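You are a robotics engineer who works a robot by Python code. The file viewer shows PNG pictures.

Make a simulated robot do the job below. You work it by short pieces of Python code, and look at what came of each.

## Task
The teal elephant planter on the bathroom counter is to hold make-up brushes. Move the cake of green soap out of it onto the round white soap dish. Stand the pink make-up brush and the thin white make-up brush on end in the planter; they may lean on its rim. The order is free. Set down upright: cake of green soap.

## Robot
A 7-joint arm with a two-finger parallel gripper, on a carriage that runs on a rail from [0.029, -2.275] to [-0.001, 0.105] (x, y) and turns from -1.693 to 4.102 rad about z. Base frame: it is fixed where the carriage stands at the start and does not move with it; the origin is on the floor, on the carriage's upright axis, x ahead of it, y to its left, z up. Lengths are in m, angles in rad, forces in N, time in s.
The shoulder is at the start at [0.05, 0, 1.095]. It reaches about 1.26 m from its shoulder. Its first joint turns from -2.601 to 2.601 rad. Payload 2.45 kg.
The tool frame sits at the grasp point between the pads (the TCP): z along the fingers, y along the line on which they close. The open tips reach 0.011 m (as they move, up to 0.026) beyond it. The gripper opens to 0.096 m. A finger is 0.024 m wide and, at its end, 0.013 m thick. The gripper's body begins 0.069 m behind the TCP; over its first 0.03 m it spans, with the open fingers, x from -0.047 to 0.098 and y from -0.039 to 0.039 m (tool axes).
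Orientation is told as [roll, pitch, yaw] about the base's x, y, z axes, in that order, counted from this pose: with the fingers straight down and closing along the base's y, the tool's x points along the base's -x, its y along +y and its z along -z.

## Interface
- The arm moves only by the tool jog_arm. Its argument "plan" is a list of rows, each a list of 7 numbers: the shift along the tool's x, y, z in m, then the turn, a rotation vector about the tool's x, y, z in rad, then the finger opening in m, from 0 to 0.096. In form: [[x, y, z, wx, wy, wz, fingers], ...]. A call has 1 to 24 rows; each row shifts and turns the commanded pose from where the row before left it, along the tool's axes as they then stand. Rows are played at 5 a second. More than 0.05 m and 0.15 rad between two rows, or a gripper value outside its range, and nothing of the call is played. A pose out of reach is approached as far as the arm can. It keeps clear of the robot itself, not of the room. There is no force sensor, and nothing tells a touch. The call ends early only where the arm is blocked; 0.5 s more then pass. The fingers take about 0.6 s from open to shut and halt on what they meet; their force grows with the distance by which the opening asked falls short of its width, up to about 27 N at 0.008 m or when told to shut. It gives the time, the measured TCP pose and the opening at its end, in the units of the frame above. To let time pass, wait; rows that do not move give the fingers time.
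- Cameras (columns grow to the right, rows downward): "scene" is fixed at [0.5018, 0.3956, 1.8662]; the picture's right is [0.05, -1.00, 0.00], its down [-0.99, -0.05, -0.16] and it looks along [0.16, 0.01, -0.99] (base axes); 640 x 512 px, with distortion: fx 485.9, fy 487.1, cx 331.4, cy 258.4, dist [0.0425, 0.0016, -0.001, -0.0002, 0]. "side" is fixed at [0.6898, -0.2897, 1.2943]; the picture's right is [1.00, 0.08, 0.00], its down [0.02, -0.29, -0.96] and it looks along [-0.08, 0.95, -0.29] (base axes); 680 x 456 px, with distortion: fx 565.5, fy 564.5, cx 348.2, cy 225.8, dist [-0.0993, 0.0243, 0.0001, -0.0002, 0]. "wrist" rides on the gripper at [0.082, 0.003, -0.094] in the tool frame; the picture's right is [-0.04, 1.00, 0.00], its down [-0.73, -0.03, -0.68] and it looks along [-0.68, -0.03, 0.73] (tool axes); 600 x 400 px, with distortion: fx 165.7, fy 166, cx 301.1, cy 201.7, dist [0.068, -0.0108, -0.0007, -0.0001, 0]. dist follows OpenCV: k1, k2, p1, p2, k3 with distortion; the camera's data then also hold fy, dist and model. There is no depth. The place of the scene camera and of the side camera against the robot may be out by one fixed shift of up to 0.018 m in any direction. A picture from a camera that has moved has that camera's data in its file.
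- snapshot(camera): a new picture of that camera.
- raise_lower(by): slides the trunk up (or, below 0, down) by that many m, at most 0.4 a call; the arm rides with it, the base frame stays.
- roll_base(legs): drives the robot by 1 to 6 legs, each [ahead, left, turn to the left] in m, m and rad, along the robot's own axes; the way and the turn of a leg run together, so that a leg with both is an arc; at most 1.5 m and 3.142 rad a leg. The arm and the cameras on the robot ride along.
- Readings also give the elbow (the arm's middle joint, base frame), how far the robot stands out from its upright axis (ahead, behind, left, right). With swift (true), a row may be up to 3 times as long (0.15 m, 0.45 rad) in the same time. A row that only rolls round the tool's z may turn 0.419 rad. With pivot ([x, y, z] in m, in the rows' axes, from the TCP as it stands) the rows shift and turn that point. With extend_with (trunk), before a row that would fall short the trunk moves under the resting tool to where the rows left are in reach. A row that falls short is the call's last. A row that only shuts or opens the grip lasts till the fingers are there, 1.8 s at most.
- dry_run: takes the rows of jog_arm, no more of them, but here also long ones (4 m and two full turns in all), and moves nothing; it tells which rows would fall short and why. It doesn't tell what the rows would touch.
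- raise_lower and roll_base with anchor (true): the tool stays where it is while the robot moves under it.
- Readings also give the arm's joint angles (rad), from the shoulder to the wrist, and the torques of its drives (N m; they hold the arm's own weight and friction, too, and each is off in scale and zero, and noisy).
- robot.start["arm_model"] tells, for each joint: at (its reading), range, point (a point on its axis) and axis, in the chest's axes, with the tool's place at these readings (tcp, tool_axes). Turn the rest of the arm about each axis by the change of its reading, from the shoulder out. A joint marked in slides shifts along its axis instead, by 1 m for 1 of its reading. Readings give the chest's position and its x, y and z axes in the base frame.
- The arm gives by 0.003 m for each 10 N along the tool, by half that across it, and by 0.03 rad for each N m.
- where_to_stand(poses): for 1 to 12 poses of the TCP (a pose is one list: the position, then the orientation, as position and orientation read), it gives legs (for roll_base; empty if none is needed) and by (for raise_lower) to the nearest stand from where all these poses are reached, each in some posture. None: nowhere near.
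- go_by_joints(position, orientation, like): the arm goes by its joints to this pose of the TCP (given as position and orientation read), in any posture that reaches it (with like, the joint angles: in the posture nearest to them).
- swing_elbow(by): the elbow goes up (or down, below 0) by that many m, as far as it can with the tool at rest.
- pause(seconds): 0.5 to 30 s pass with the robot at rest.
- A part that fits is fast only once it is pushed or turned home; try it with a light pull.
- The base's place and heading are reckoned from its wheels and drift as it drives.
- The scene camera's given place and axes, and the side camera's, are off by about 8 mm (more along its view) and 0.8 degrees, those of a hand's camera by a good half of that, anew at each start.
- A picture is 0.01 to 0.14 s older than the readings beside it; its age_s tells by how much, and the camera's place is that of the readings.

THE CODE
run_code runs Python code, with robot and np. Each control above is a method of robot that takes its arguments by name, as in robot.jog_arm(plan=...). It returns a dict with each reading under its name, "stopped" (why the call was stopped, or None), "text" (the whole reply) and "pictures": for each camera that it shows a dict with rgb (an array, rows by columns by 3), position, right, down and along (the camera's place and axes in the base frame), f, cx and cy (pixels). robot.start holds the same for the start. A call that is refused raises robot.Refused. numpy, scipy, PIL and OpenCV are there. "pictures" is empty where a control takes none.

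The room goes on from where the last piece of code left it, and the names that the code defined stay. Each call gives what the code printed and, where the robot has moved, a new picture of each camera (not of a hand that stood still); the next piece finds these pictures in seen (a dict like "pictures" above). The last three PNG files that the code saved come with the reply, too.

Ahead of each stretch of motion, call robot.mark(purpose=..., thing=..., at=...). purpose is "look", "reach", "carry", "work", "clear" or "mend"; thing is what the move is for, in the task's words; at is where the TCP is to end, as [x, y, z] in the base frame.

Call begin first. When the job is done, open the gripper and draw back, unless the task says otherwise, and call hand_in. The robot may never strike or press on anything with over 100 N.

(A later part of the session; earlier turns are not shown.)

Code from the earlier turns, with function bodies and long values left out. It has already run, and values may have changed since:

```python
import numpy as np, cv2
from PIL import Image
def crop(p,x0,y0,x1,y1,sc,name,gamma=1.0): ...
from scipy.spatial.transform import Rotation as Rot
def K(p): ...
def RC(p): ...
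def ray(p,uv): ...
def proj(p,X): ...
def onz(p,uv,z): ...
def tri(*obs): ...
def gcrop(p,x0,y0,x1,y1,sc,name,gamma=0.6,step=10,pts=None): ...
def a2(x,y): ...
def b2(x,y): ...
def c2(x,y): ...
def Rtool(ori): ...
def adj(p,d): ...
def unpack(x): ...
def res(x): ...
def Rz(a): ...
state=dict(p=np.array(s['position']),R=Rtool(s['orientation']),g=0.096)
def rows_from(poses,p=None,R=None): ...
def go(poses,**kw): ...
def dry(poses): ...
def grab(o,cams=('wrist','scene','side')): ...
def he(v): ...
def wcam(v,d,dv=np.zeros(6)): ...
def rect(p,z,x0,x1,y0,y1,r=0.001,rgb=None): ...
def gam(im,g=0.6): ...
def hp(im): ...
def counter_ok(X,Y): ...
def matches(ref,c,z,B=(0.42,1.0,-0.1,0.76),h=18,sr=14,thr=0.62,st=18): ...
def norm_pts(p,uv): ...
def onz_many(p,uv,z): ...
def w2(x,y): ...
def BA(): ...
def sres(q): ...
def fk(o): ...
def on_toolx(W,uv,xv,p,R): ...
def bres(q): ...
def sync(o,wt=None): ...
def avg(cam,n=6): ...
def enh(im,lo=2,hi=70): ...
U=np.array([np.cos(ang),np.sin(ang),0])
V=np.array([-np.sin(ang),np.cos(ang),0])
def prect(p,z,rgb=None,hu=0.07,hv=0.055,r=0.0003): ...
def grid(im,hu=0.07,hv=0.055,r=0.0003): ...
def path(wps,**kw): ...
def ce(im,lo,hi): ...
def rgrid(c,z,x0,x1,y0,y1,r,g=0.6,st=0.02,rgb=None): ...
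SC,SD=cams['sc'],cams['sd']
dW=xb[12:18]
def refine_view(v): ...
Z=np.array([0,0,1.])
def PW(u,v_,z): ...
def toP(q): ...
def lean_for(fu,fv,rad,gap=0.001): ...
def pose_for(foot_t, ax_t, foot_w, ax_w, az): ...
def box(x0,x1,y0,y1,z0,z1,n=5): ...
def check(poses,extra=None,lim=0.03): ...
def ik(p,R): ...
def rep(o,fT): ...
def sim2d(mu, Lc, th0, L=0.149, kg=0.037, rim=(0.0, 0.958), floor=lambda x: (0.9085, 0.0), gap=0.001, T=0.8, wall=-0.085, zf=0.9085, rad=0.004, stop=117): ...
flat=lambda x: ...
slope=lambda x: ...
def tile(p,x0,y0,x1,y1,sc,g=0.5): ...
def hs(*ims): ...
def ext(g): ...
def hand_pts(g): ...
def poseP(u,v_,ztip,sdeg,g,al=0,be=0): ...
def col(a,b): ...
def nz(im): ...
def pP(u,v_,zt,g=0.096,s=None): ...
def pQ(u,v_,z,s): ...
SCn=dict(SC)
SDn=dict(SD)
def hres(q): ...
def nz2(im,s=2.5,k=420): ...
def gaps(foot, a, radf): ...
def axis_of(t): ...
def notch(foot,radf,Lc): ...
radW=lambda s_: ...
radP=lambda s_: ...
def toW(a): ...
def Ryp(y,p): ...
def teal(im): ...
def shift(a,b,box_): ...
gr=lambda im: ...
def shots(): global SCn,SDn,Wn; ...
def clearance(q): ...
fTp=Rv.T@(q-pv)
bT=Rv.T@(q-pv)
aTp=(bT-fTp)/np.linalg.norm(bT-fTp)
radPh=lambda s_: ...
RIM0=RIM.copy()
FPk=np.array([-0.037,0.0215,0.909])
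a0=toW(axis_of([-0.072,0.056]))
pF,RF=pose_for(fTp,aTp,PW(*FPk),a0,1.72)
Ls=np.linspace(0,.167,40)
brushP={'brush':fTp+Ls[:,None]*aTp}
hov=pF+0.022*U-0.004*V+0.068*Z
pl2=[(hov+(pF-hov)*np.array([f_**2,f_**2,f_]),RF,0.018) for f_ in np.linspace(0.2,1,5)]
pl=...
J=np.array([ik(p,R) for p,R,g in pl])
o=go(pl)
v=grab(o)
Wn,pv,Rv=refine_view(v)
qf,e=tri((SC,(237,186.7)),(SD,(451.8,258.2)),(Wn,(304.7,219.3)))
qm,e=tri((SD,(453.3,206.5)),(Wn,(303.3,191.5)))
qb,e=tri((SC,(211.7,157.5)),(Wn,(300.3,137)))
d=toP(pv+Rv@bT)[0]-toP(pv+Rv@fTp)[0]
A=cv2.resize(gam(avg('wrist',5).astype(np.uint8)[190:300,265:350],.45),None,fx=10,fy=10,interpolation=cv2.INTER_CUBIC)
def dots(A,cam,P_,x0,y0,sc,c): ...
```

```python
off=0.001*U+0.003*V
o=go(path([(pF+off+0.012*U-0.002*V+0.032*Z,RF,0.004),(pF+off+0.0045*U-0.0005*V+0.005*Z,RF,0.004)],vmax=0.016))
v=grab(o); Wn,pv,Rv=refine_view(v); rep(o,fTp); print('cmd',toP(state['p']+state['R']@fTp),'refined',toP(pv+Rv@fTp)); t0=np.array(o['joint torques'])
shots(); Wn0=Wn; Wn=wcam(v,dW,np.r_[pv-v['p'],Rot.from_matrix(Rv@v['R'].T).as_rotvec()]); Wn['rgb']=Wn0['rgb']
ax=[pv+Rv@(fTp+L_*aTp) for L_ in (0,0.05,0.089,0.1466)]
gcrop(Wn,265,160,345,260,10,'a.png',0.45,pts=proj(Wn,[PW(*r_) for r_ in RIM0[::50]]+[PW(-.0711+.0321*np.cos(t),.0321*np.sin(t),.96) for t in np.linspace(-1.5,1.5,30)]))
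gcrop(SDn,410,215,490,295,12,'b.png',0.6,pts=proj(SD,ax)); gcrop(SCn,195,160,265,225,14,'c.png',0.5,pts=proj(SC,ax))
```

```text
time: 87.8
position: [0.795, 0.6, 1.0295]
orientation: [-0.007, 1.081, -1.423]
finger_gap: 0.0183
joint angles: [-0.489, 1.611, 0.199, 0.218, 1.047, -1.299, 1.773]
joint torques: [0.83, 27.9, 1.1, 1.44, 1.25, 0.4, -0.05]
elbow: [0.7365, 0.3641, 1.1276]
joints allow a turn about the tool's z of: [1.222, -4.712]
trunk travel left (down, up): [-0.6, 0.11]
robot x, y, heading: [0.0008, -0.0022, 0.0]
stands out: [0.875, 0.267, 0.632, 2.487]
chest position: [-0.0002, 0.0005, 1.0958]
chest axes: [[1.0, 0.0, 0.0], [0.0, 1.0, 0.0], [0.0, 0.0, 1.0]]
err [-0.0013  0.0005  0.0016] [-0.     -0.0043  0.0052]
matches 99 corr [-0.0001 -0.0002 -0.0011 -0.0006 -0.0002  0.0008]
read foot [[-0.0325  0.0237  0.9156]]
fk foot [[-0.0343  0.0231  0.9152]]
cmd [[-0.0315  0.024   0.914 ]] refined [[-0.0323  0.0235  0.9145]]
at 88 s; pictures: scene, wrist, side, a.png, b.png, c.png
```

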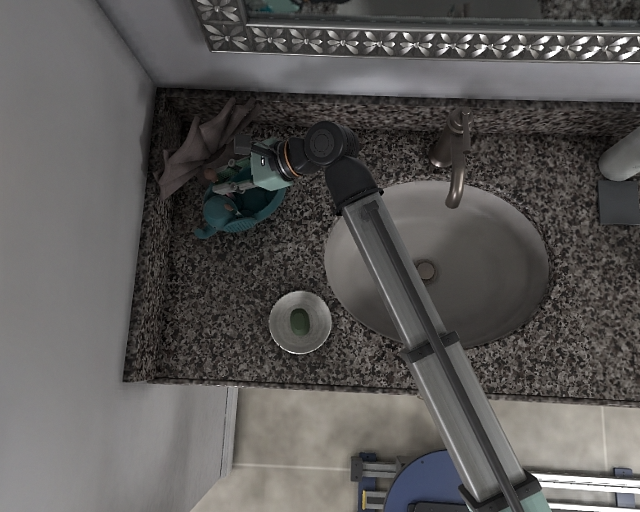

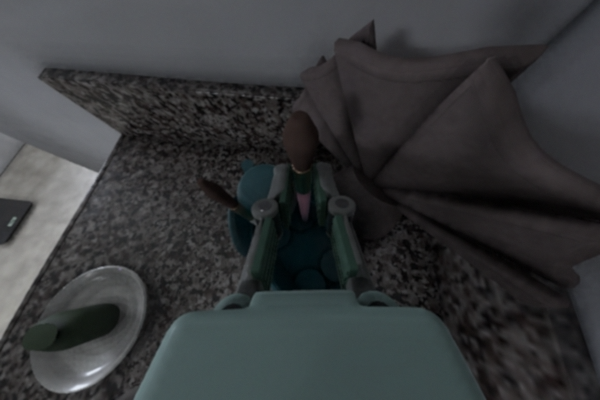

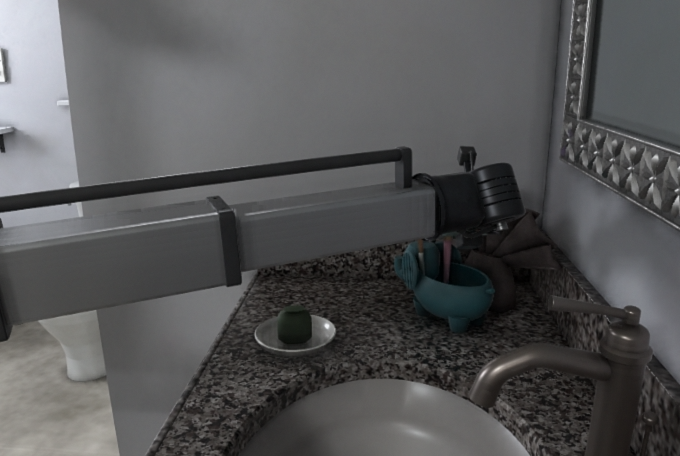

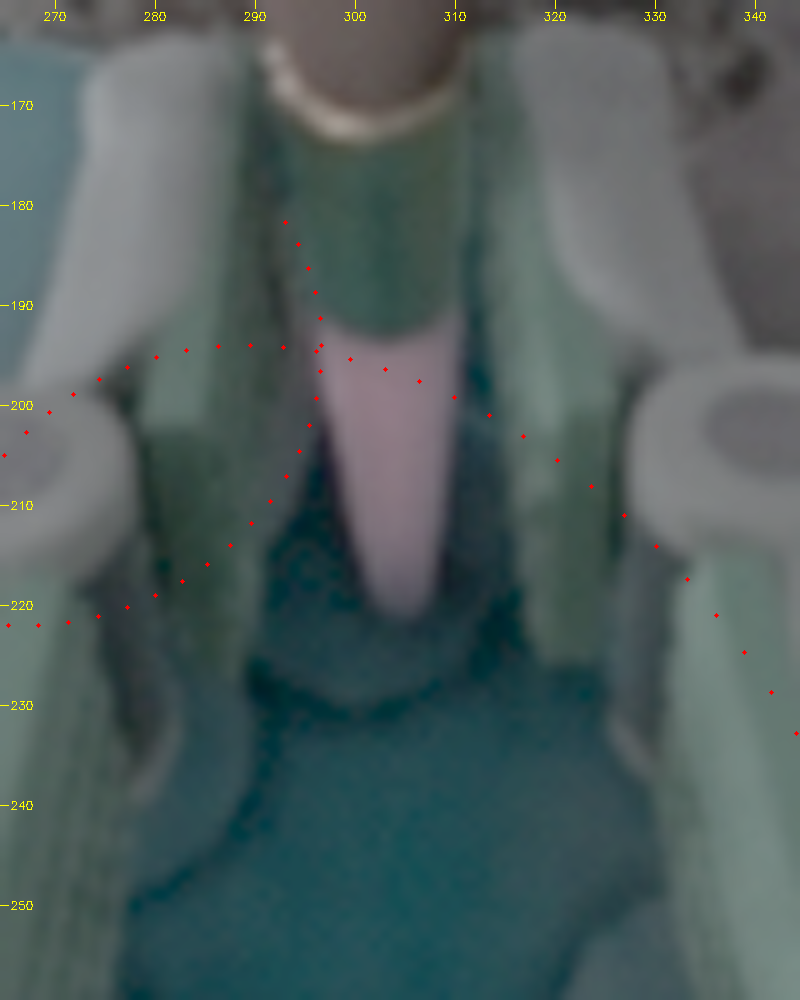

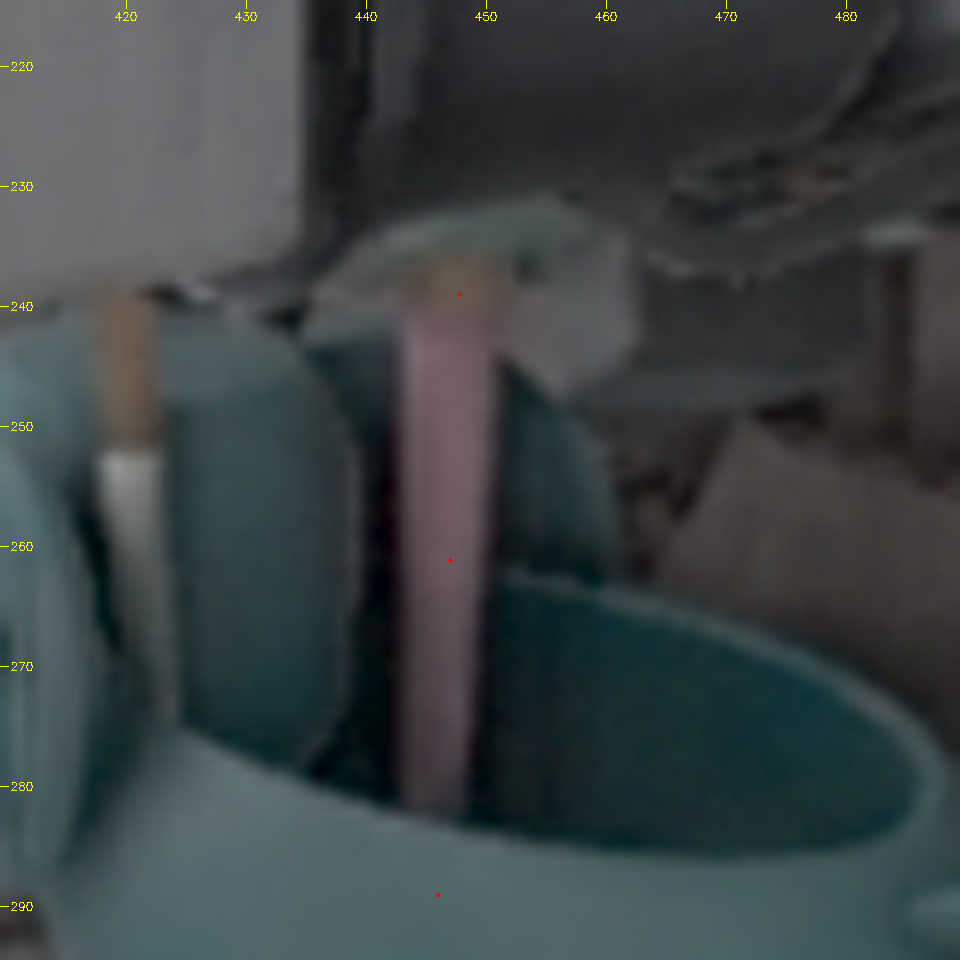

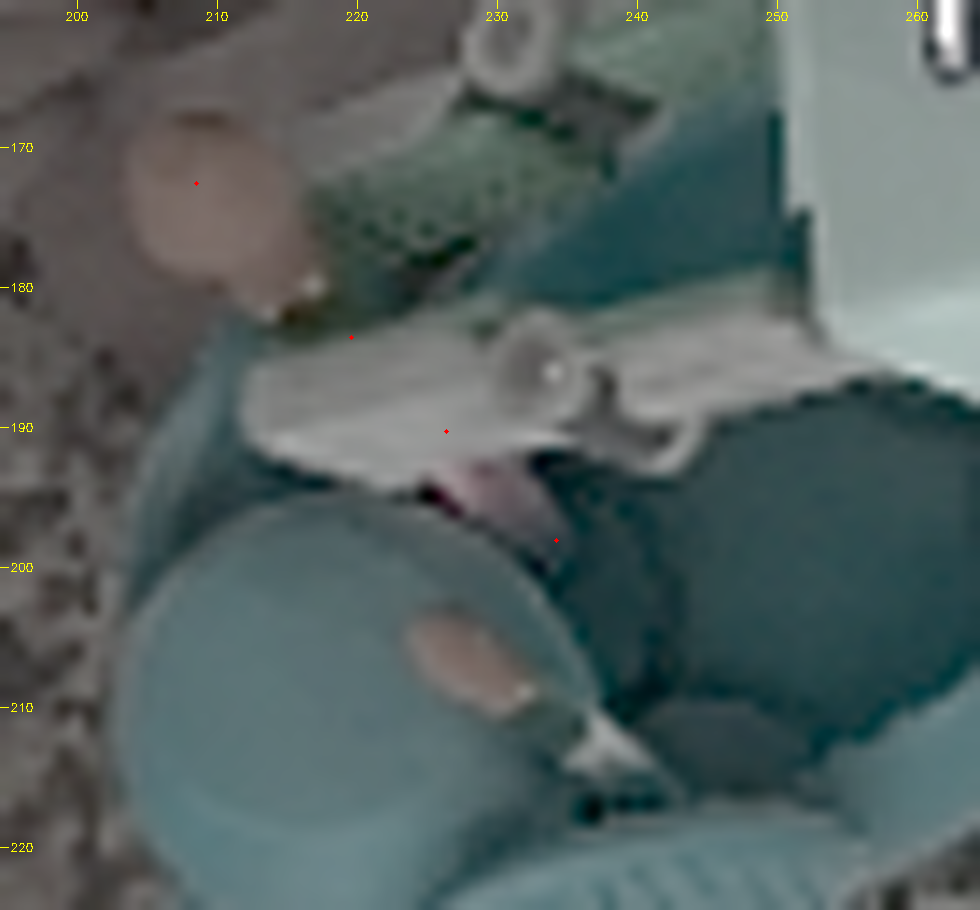

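```python
import inspect
shots()
gcrop(SDn,340,130,520,340,4,'a.png')
gcrop(SCn,170,150,290,270,7,'b.png')
Image.fromarray(Wn['rgb']).resize((1200,800),Image.BICUBIC).save('c.png')
print(fTp,aTp)
```

```text
[-0.0952  0.0007  0.0635] [ 0.9217 -0.0008 -0.3879]
at 88 s; pictures: a.png, b.png, c.png
```

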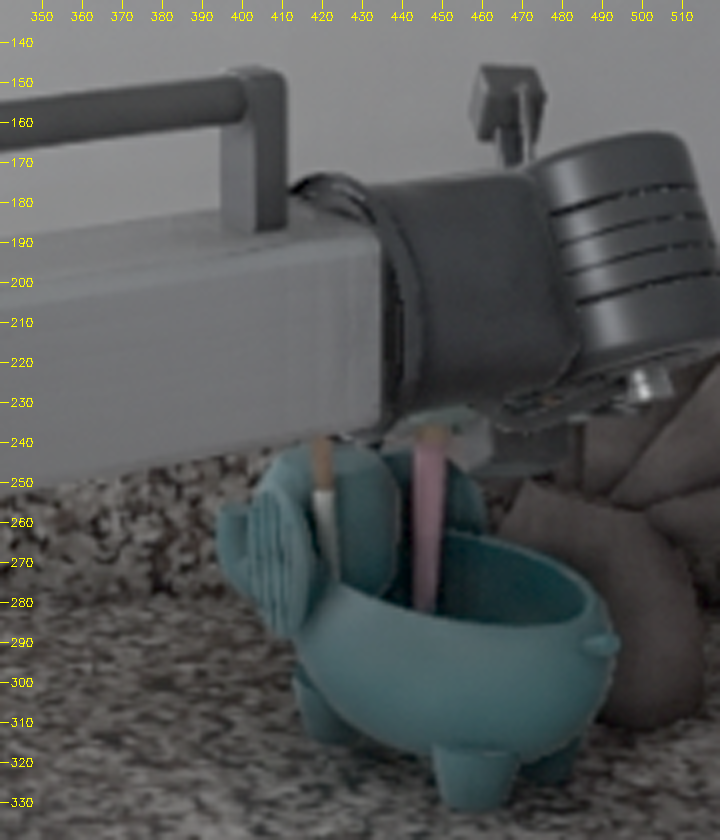

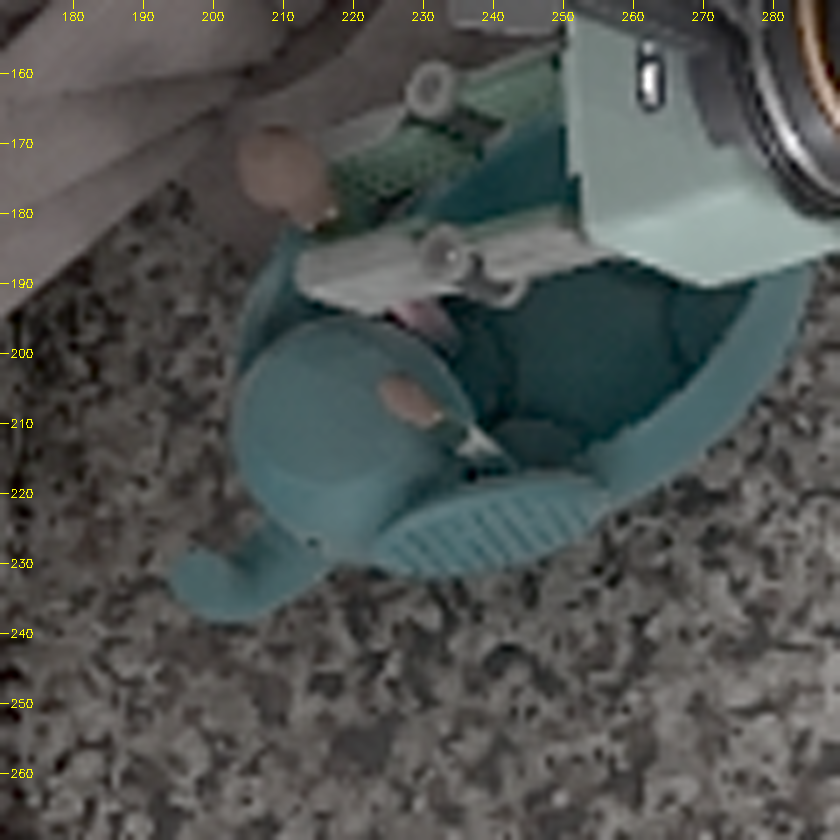

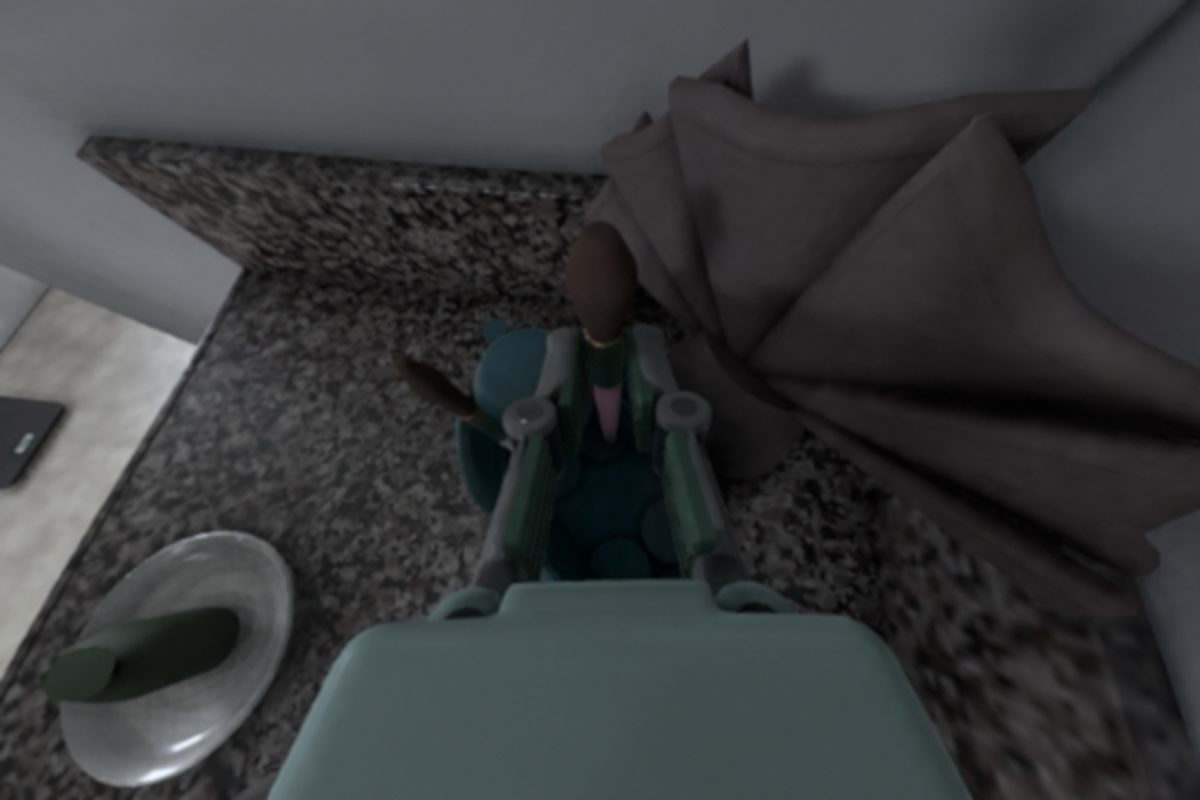

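```python
pT=state['p']-0.004*U-0.0006*V-0.0055*Z
robot.mark(purpose='carry',thing='pink make-up brush',at=[float(x) for x in pT])
p0=state['p'].copy()
ps=[(p0-0.0025*U-0.0004*V-0.0015*Z,RF,0.004),(p0-0.004*U-0.0006*V-0.0035*Z,RF,0.004),(pT,RF,0.004)]
o=go(ps); rep(o,fTp)
print(np.array(o['joint_torques'])-t0 if 'joint_torques' in o else o.keys())
v=grab(o); shots()
gcrop(SDn,380,220,520,340,6,'a.png')
gcrop(SCn,170,150,290,270,7,'b.png')
gcrop(Wn,220,100,380,300,5,'c.png')
```

```text
time: 88.8
position: [0.7925, 0.6029, 1.0222]
orientation: [-0.007, 1.081, -1.423]
finger_gap: 0.0183
joint angles: [-0.492, 1.606, 0.197, 0.218, 1.047, -1.292, 1.768]
joint torques: [0.87, 28.02, 0.76, 1.08, 1.34, 0.42, -0.06]
elbow: [0.7326, 0.3651, 1.1215]
joints allow a turn about the tool's z of: [1.222, -4.712]
trunk travel left (down, up): [-0.6, 0.11]
robot x, y, heading: [0.0008, -0.0022, 0.0]
stands out: [0.871, 0.267, 0.634, 2.487]
chest position: [-0.0002, 0.0005, 1.0958]
chest axes: [[1.0, 0.0, 0.0], [0.0, 1.0, 0.0], [0.0, 0.0, 1.0]]
err [-0.0007  0.0009 -0.0002] [-0.     -0.0043  0.0052]
read foot [[-0.0363  0.0238  0.9083]]
fk foot [[-0.0368  0.0226  0.9107]]
dict_keys(['stopped', 'text', 'time', 'position', 'orientation', 'finger_gap', 'joint angles', 'joint torques', 'elbow', "joints allow a turn about the tool's z of", 'trunk travel left (down, up)', 'robot x, y, heading', 'stands out', 'chest position', 'chest axes', 'pictures'])
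at 89 s; pictures: scene, wrist, side, a.png, b.png, c.png
```

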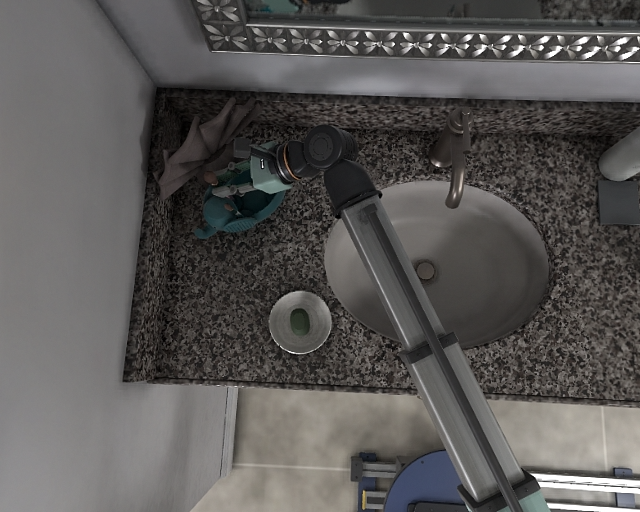

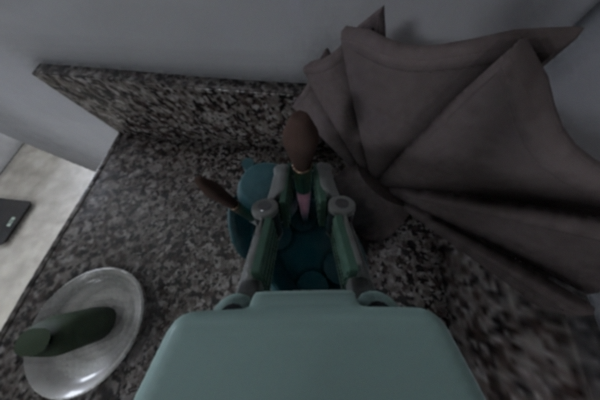

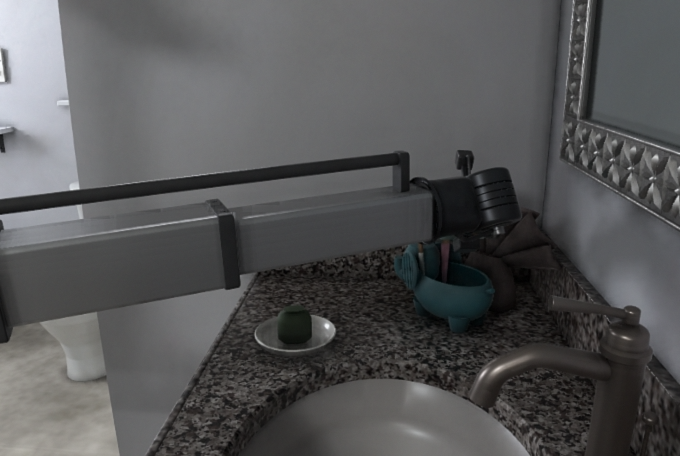

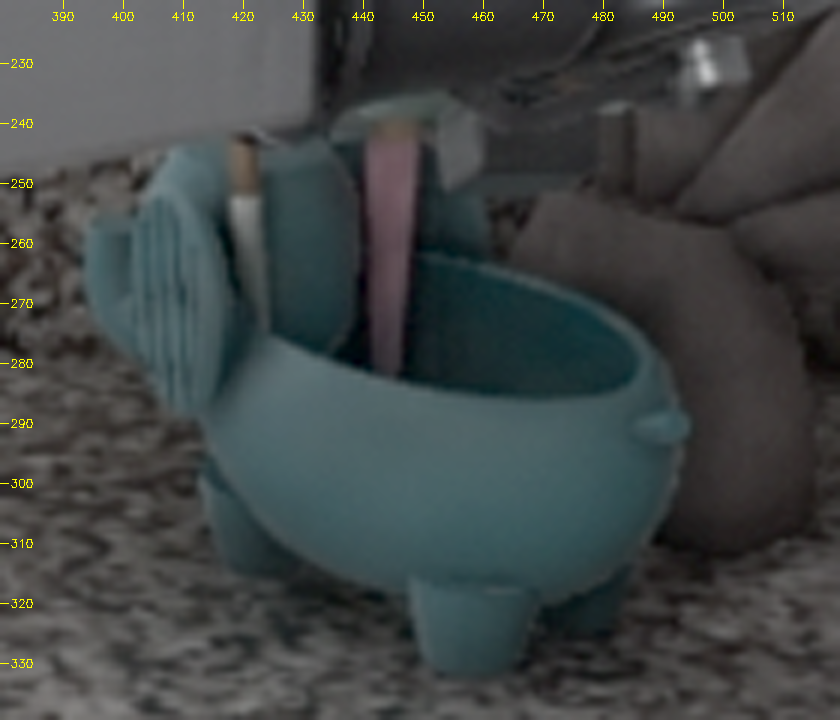

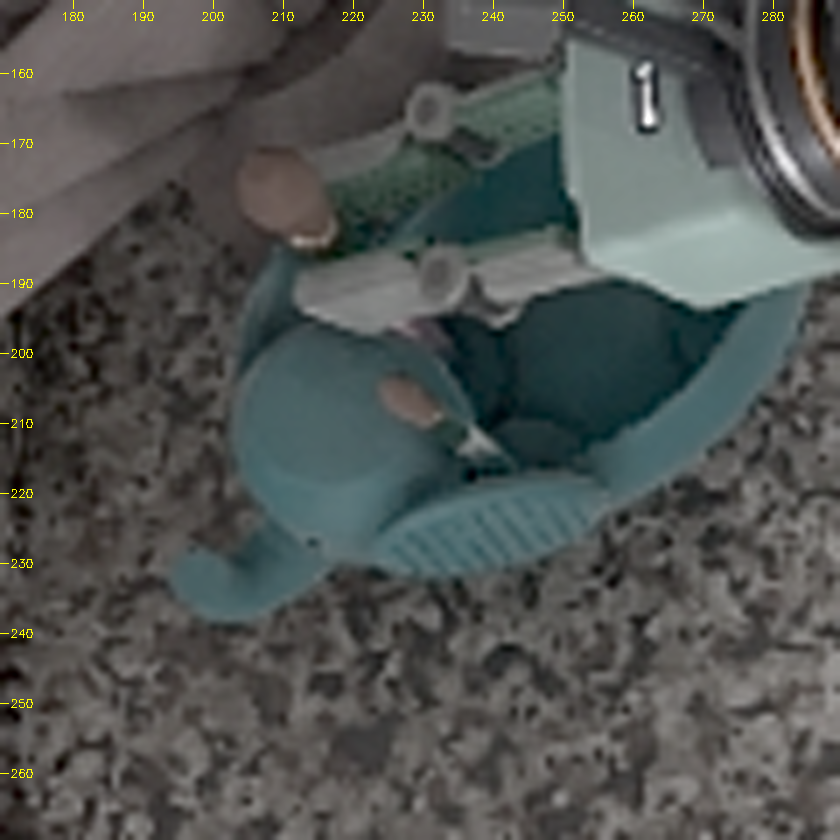

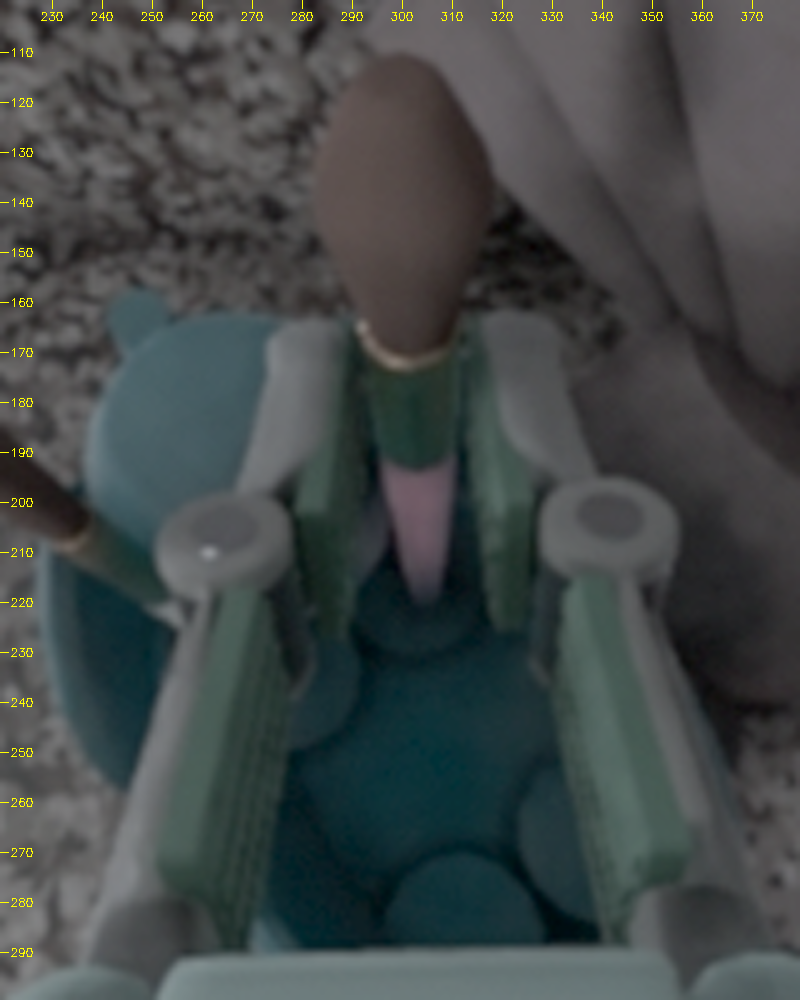

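```python
Wn_,pv,Rv=refine_view(v)
print('refined foot',toP(pv+Rv@fTp),'axis',Rv@aTp, (Rv@aTp)@U,(Rv@aTp)@V)
ts=[]
for i in range(6):
    s=robot.snapshot(camera='wrist')
    if 'joint torques' in s: ts.append(s['joint torques'])
print(s.keys())
if ts: print(np.mean(ts,0),np.std(ts,0))
print(t0)
```

```text
matches 99 corr [-0.0008 -0.0013 -0.0003 -0.0011  0.0004  0.0013]
refined foot [[-0.0358  0.0222  0.908 ]] axis [-0.0113  0.0916  0.9957] -0.07547209093384809 0.05310241344867666
dict_keys(['stopped', 'text', 'taken', 'pictures'])
[ 0.83 27.9   1.1   1.44  1.25  0.4  -0.05]
at 89 s; pictures: none, as the robot has not moved
```

```python
pT=state['p']-0.0005*U-0.0011*Z
o=go([(pT,RF,0.004)]); rep(o,fTp)
print(np.array(o['joint torques'])-t0)
v=grab(o); shots()
Wn_,pv,Rv=refine_view(v)
print('refined foot',toP(pv+Rv@fTp),'axis',(Rv@aTp)@U,(Rv@aTp)@V)
gcrop(SDn,380,220,520,340,6,'a.png')
gcrop(SCn,170,150,290,270,7,'b.png')
gcrop(Wn,220,100,380,300,5,'c.png')
```

```text
time: 89.4
position: [0.7923, 0.6026, 1.022]
orientation: [-0.007, 1.079, -1.423]
finger_gap: 0.0183
joint angles: [-0.492, 1.604, 0.199, 0.218, 1.045, -1.292, 1.768]
joint torques: [-0.21, 28.44, 1.82, 1.94, 1.25, 0.39, 0.03]
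elbow: [0.7325, 0.3662, 1.122]
joints allow a turn about the tool's z of: [1.222, -4.712]
trunk travel left (down, up): [-0.6, 0.11]
robot x, y, heading: [0.0008, -0.0022, 0.0]
stands out: [0.871, 0.267, 0.634, 2.487]
chest position: [-0.0002, 0.0004, 1.0958]
chest axes: [[1.0, -0.0001, 0.0], [0.0001, 1.0, 0.0001], [0.0, -0.0001, 1.0]]
err [-0.0005  0.0002  0.0007] [-0.002  -0.0046  0.0052]
read foot [[-0.036   0.0233  0.908 ]]
fk foot [[-0.0358  0.024   0.9086]]
[-1.04  0.54  0.72  0.5   0.   -0.01  0.08]
matches 99 corr [-0.0006 -0.0008 -0.0009 -0.0007 -0.      0.0013]
refined foot [[-0.0358  0.0223  0.9072]] axis -0.07713039534932283 0.05362718603112584
at 89 s; pictures: scene, wrist, side, a.png, b.png, c.png
```

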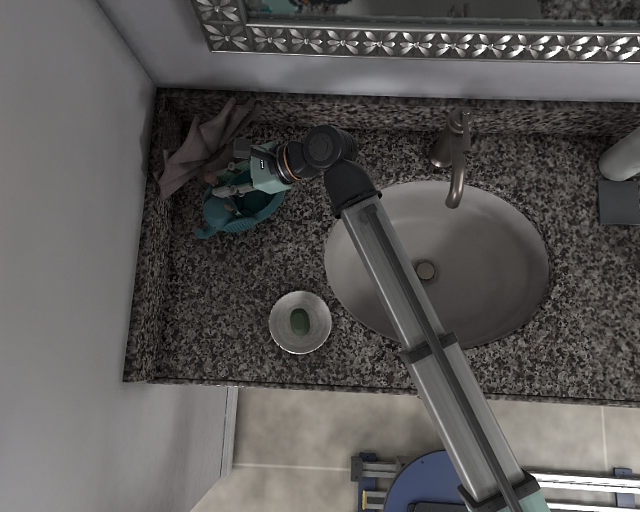

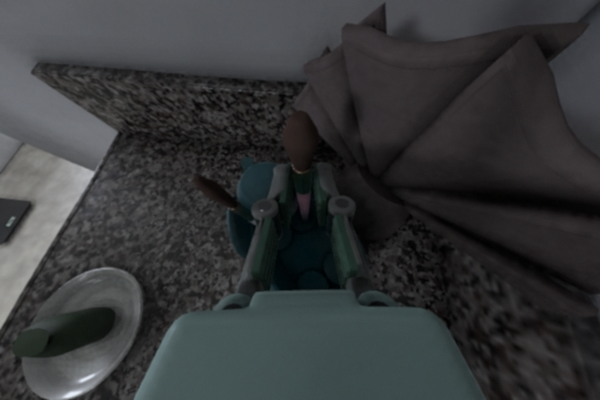

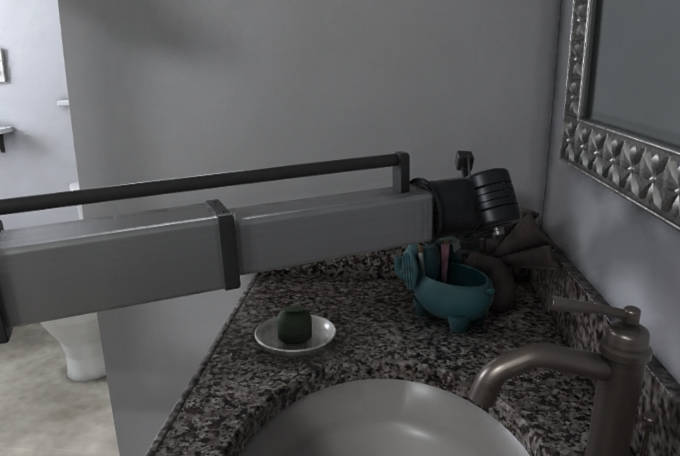

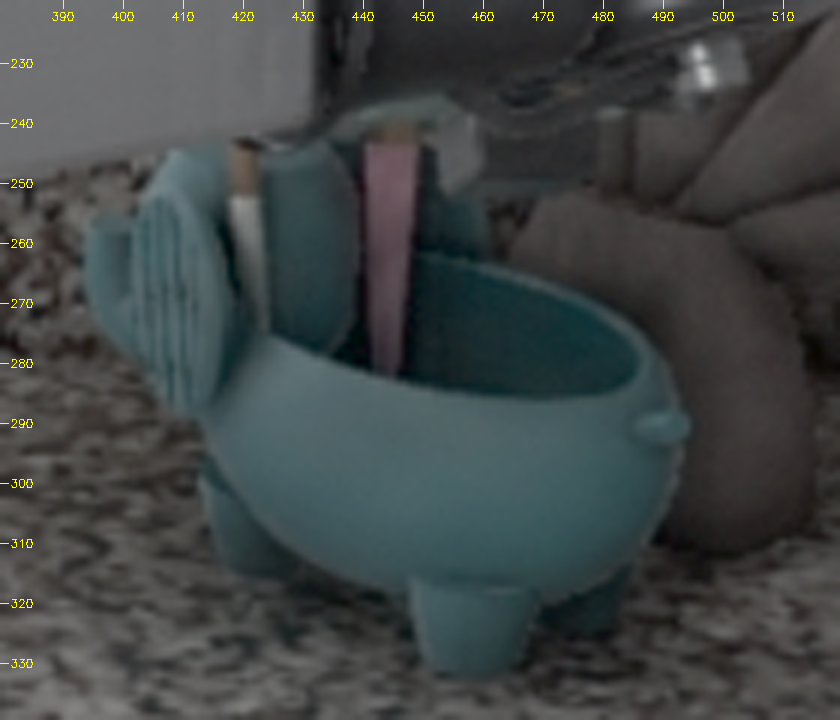

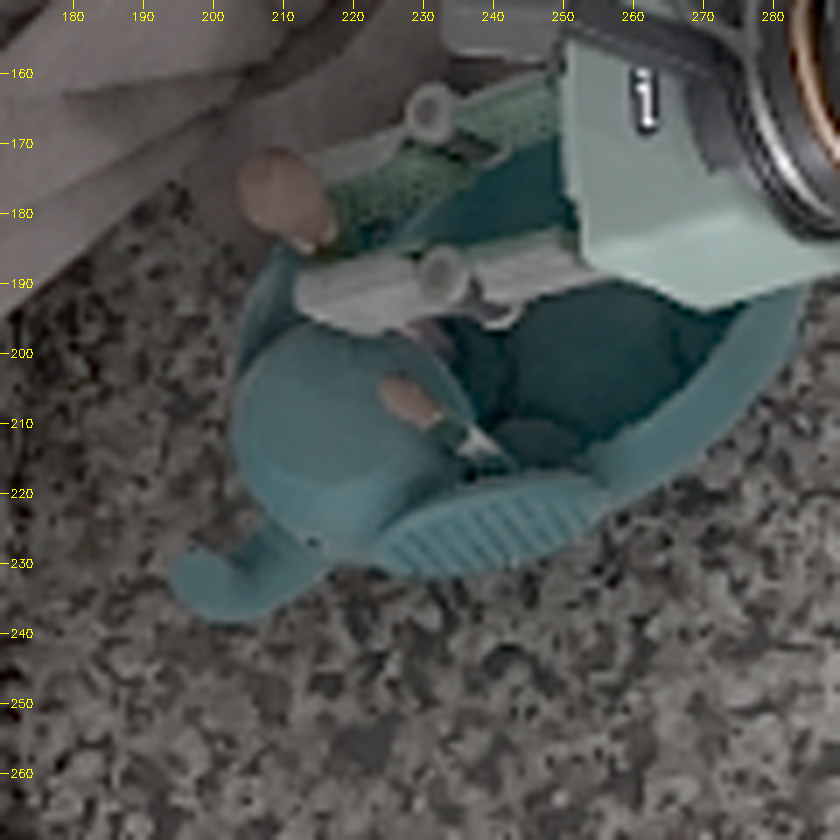

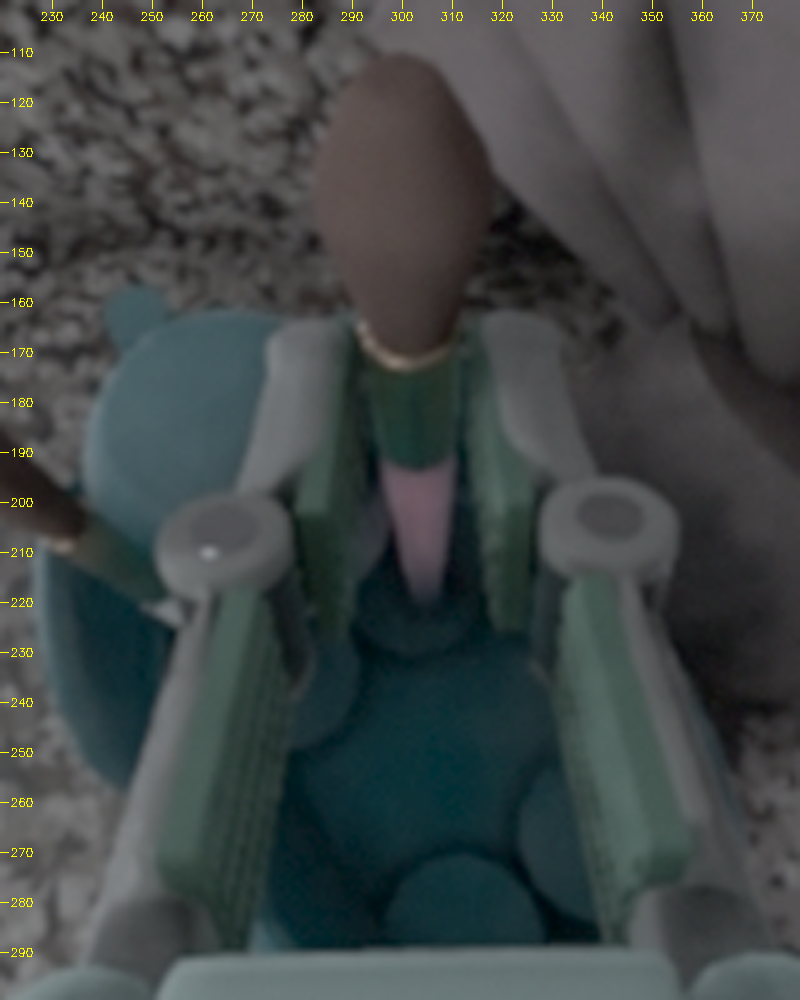

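```python
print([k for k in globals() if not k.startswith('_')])
try:
    print(type(brushP), np.array(brushP).shape if not isinstance(brushP,dict) else brushP.keys())
except Exception as e: print(e)
foot=pv+Rv@fTp; ax=Rv@aTp
for s in np.arange(0,0.16,0.01):
    q=foot+s*ax
    print(round(s,3),q.round(4),np.round(proj(SD,q),1),np.round(proj(Wn_,q),1),np.round(proj(SC,q),1))
```

```text
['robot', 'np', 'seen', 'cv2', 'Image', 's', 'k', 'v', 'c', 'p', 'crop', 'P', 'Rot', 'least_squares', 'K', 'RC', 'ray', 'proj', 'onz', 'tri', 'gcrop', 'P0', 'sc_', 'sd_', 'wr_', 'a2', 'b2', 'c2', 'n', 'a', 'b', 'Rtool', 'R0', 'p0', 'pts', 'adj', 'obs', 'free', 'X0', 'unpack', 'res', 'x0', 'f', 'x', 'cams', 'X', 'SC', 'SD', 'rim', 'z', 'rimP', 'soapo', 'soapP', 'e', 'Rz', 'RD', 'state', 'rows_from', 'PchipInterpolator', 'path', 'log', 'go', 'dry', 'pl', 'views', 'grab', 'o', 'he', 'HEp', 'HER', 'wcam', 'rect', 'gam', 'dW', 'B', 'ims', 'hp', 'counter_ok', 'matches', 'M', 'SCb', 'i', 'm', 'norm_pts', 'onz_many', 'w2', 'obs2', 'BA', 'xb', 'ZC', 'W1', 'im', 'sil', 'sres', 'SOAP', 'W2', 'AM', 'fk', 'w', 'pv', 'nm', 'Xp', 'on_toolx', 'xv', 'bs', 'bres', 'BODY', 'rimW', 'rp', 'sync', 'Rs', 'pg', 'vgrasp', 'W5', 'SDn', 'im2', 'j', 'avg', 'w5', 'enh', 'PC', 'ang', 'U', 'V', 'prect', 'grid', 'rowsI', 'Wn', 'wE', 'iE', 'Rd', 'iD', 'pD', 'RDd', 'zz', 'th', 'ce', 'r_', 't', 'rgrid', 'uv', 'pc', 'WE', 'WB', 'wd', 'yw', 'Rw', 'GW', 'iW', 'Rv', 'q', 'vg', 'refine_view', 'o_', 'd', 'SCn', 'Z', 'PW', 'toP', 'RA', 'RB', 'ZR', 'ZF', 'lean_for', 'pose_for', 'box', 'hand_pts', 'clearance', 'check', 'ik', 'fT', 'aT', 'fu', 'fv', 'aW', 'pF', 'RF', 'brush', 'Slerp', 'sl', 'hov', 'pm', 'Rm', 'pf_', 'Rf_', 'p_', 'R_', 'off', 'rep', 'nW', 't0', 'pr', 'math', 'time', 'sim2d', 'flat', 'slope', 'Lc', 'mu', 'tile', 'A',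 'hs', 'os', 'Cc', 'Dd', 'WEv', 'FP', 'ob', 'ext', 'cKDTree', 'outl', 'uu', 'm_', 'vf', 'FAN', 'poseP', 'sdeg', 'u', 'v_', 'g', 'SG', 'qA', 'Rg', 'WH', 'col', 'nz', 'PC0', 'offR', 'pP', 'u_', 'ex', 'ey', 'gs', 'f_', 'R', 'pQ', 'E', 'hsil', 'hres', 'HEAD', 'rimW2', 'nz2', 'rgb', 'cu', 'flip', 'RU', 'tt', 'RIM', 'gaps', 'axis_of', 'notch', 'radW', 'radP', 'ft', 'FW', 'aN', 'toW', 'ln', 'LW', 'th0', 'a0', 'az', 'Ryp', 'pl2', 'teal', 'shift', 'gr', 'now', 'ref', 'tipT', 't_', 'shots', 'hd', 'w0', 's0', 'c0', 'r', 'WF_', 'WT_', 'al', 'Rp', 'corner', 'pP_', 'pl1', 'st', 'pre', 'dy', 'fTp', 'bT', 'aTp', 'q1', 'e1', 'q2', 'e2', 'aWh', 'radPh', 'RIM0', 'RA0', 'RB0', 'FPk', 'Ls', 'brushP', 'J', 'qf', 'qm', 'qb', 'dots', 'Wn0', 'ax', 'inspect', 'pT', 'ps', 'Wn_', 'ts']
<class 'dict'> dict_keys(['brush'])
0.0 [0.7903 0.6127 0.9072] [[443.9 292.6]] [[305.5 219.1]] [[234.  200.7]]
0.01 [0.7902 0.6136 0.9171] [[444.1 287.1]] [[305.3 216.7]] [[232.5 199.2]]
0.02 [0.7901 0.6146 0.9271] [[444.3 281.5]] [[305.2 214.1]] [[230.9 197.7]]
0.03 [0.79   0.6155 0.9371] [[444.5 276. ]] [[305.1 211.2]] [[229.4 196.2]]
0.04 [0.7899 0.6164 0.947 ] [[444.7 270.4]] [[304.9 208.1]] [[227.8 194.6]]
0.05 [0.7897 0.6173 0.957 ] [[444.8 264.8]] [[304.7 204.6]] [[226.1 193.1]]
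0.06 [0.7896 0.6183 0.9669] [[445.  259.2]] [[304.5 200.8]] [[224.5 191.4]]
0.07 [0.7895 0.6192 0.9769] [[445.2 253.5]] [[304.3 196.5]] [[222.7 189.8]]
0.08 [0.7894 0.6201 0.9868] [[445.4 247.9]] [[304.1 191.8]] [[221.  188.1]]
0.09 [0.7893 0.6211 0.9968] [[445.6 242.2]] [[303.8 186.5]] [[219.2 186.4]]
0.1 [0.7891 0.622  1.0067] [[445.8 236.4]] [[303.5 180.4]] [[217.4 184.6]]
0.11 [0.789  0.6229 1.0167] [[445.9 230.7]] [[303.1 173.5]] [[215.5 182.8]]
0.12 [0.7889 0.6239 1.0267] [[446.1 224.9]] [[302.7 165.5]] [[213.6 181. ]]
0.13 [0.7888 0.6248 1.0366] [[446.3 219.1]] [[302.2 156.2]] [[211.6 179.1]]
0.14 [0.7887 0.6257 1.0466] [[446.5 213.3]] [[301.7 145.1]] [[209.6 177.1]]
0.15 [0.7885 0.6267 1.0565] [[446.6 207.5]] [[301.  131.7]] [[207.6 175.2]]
at 89 s; pictures: none, as the robot has not moved
```

```python
pT=state['p']-0.0003*U-0.0015*Z
o=go([(pT,RF,0.004)]); rep(o,fTp)
print(np.array(o['joint torques'])-t0)
v=grab(o); shots()
Wn_,pv,Rv=refine_view(v)
print('refined foot',toP(pv+Rv@fTp),'axis',(Rv@aTp)@U,(Rv@aTp)@V)
gcrop(SDn,380,220,520,340,6,'a.png')
gcrop(SCn,170,150,290,270,7,'b.png')
gcrop(Wn,220,100,380,300,5,'c.png')
```

```text
time: 89.8
position: [0.792, 0.6015, 1.0206]
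orientation: [-0.01, 1.079, -1.425]
finger_gap: 0.0183
joint angles: [-0.492, 1.602, 0.199, 0.218, 1.047, -1.292, 1.768]
joint torques: [0.28, 26.69, 2.74, 3.18, 1.11, 0.59, 0.0]
elbow: [0.7333, 0.3666, 1.1194]
joints allow a turn about the tool's z of: [1.222, -4.712]
trunk travel left (down, up): [-0.6, 0.11]
robot x, y, heading: [0.0008, -0.0022, 0.0]
stands out: [0.872, 0.267, 0.634, 2.487]
chest position: [-0.0004, 0.0003, 1.0958]
chest axes: [[1.0, 0.0, 0.0002], [0.0, 1.0, 0.0002], [-0.0002, -0.0002, 1.0]]
err [-0.0006 -0.0011  0.0008] [-0.0022 -0.0032  0.0058]
read foot [[-0.0355  0.0222  0.9066]]
fk foot [[-0.0365  0.0236  0.9073]]
[-0.55 -1.21  1.64  1.74 -0.14  0.19  0.05]
matches 99 corr [-0.0003  0.0001 -0.0006 -0.0005 -0.0001  0.0005]
refined foot [[-0.0357  0.022   0.9061]] axis -0.07625329191480677 0.054664409345140365
at 90 s; pictures: scene, wrist, side, a.png, b.png, c.png
```

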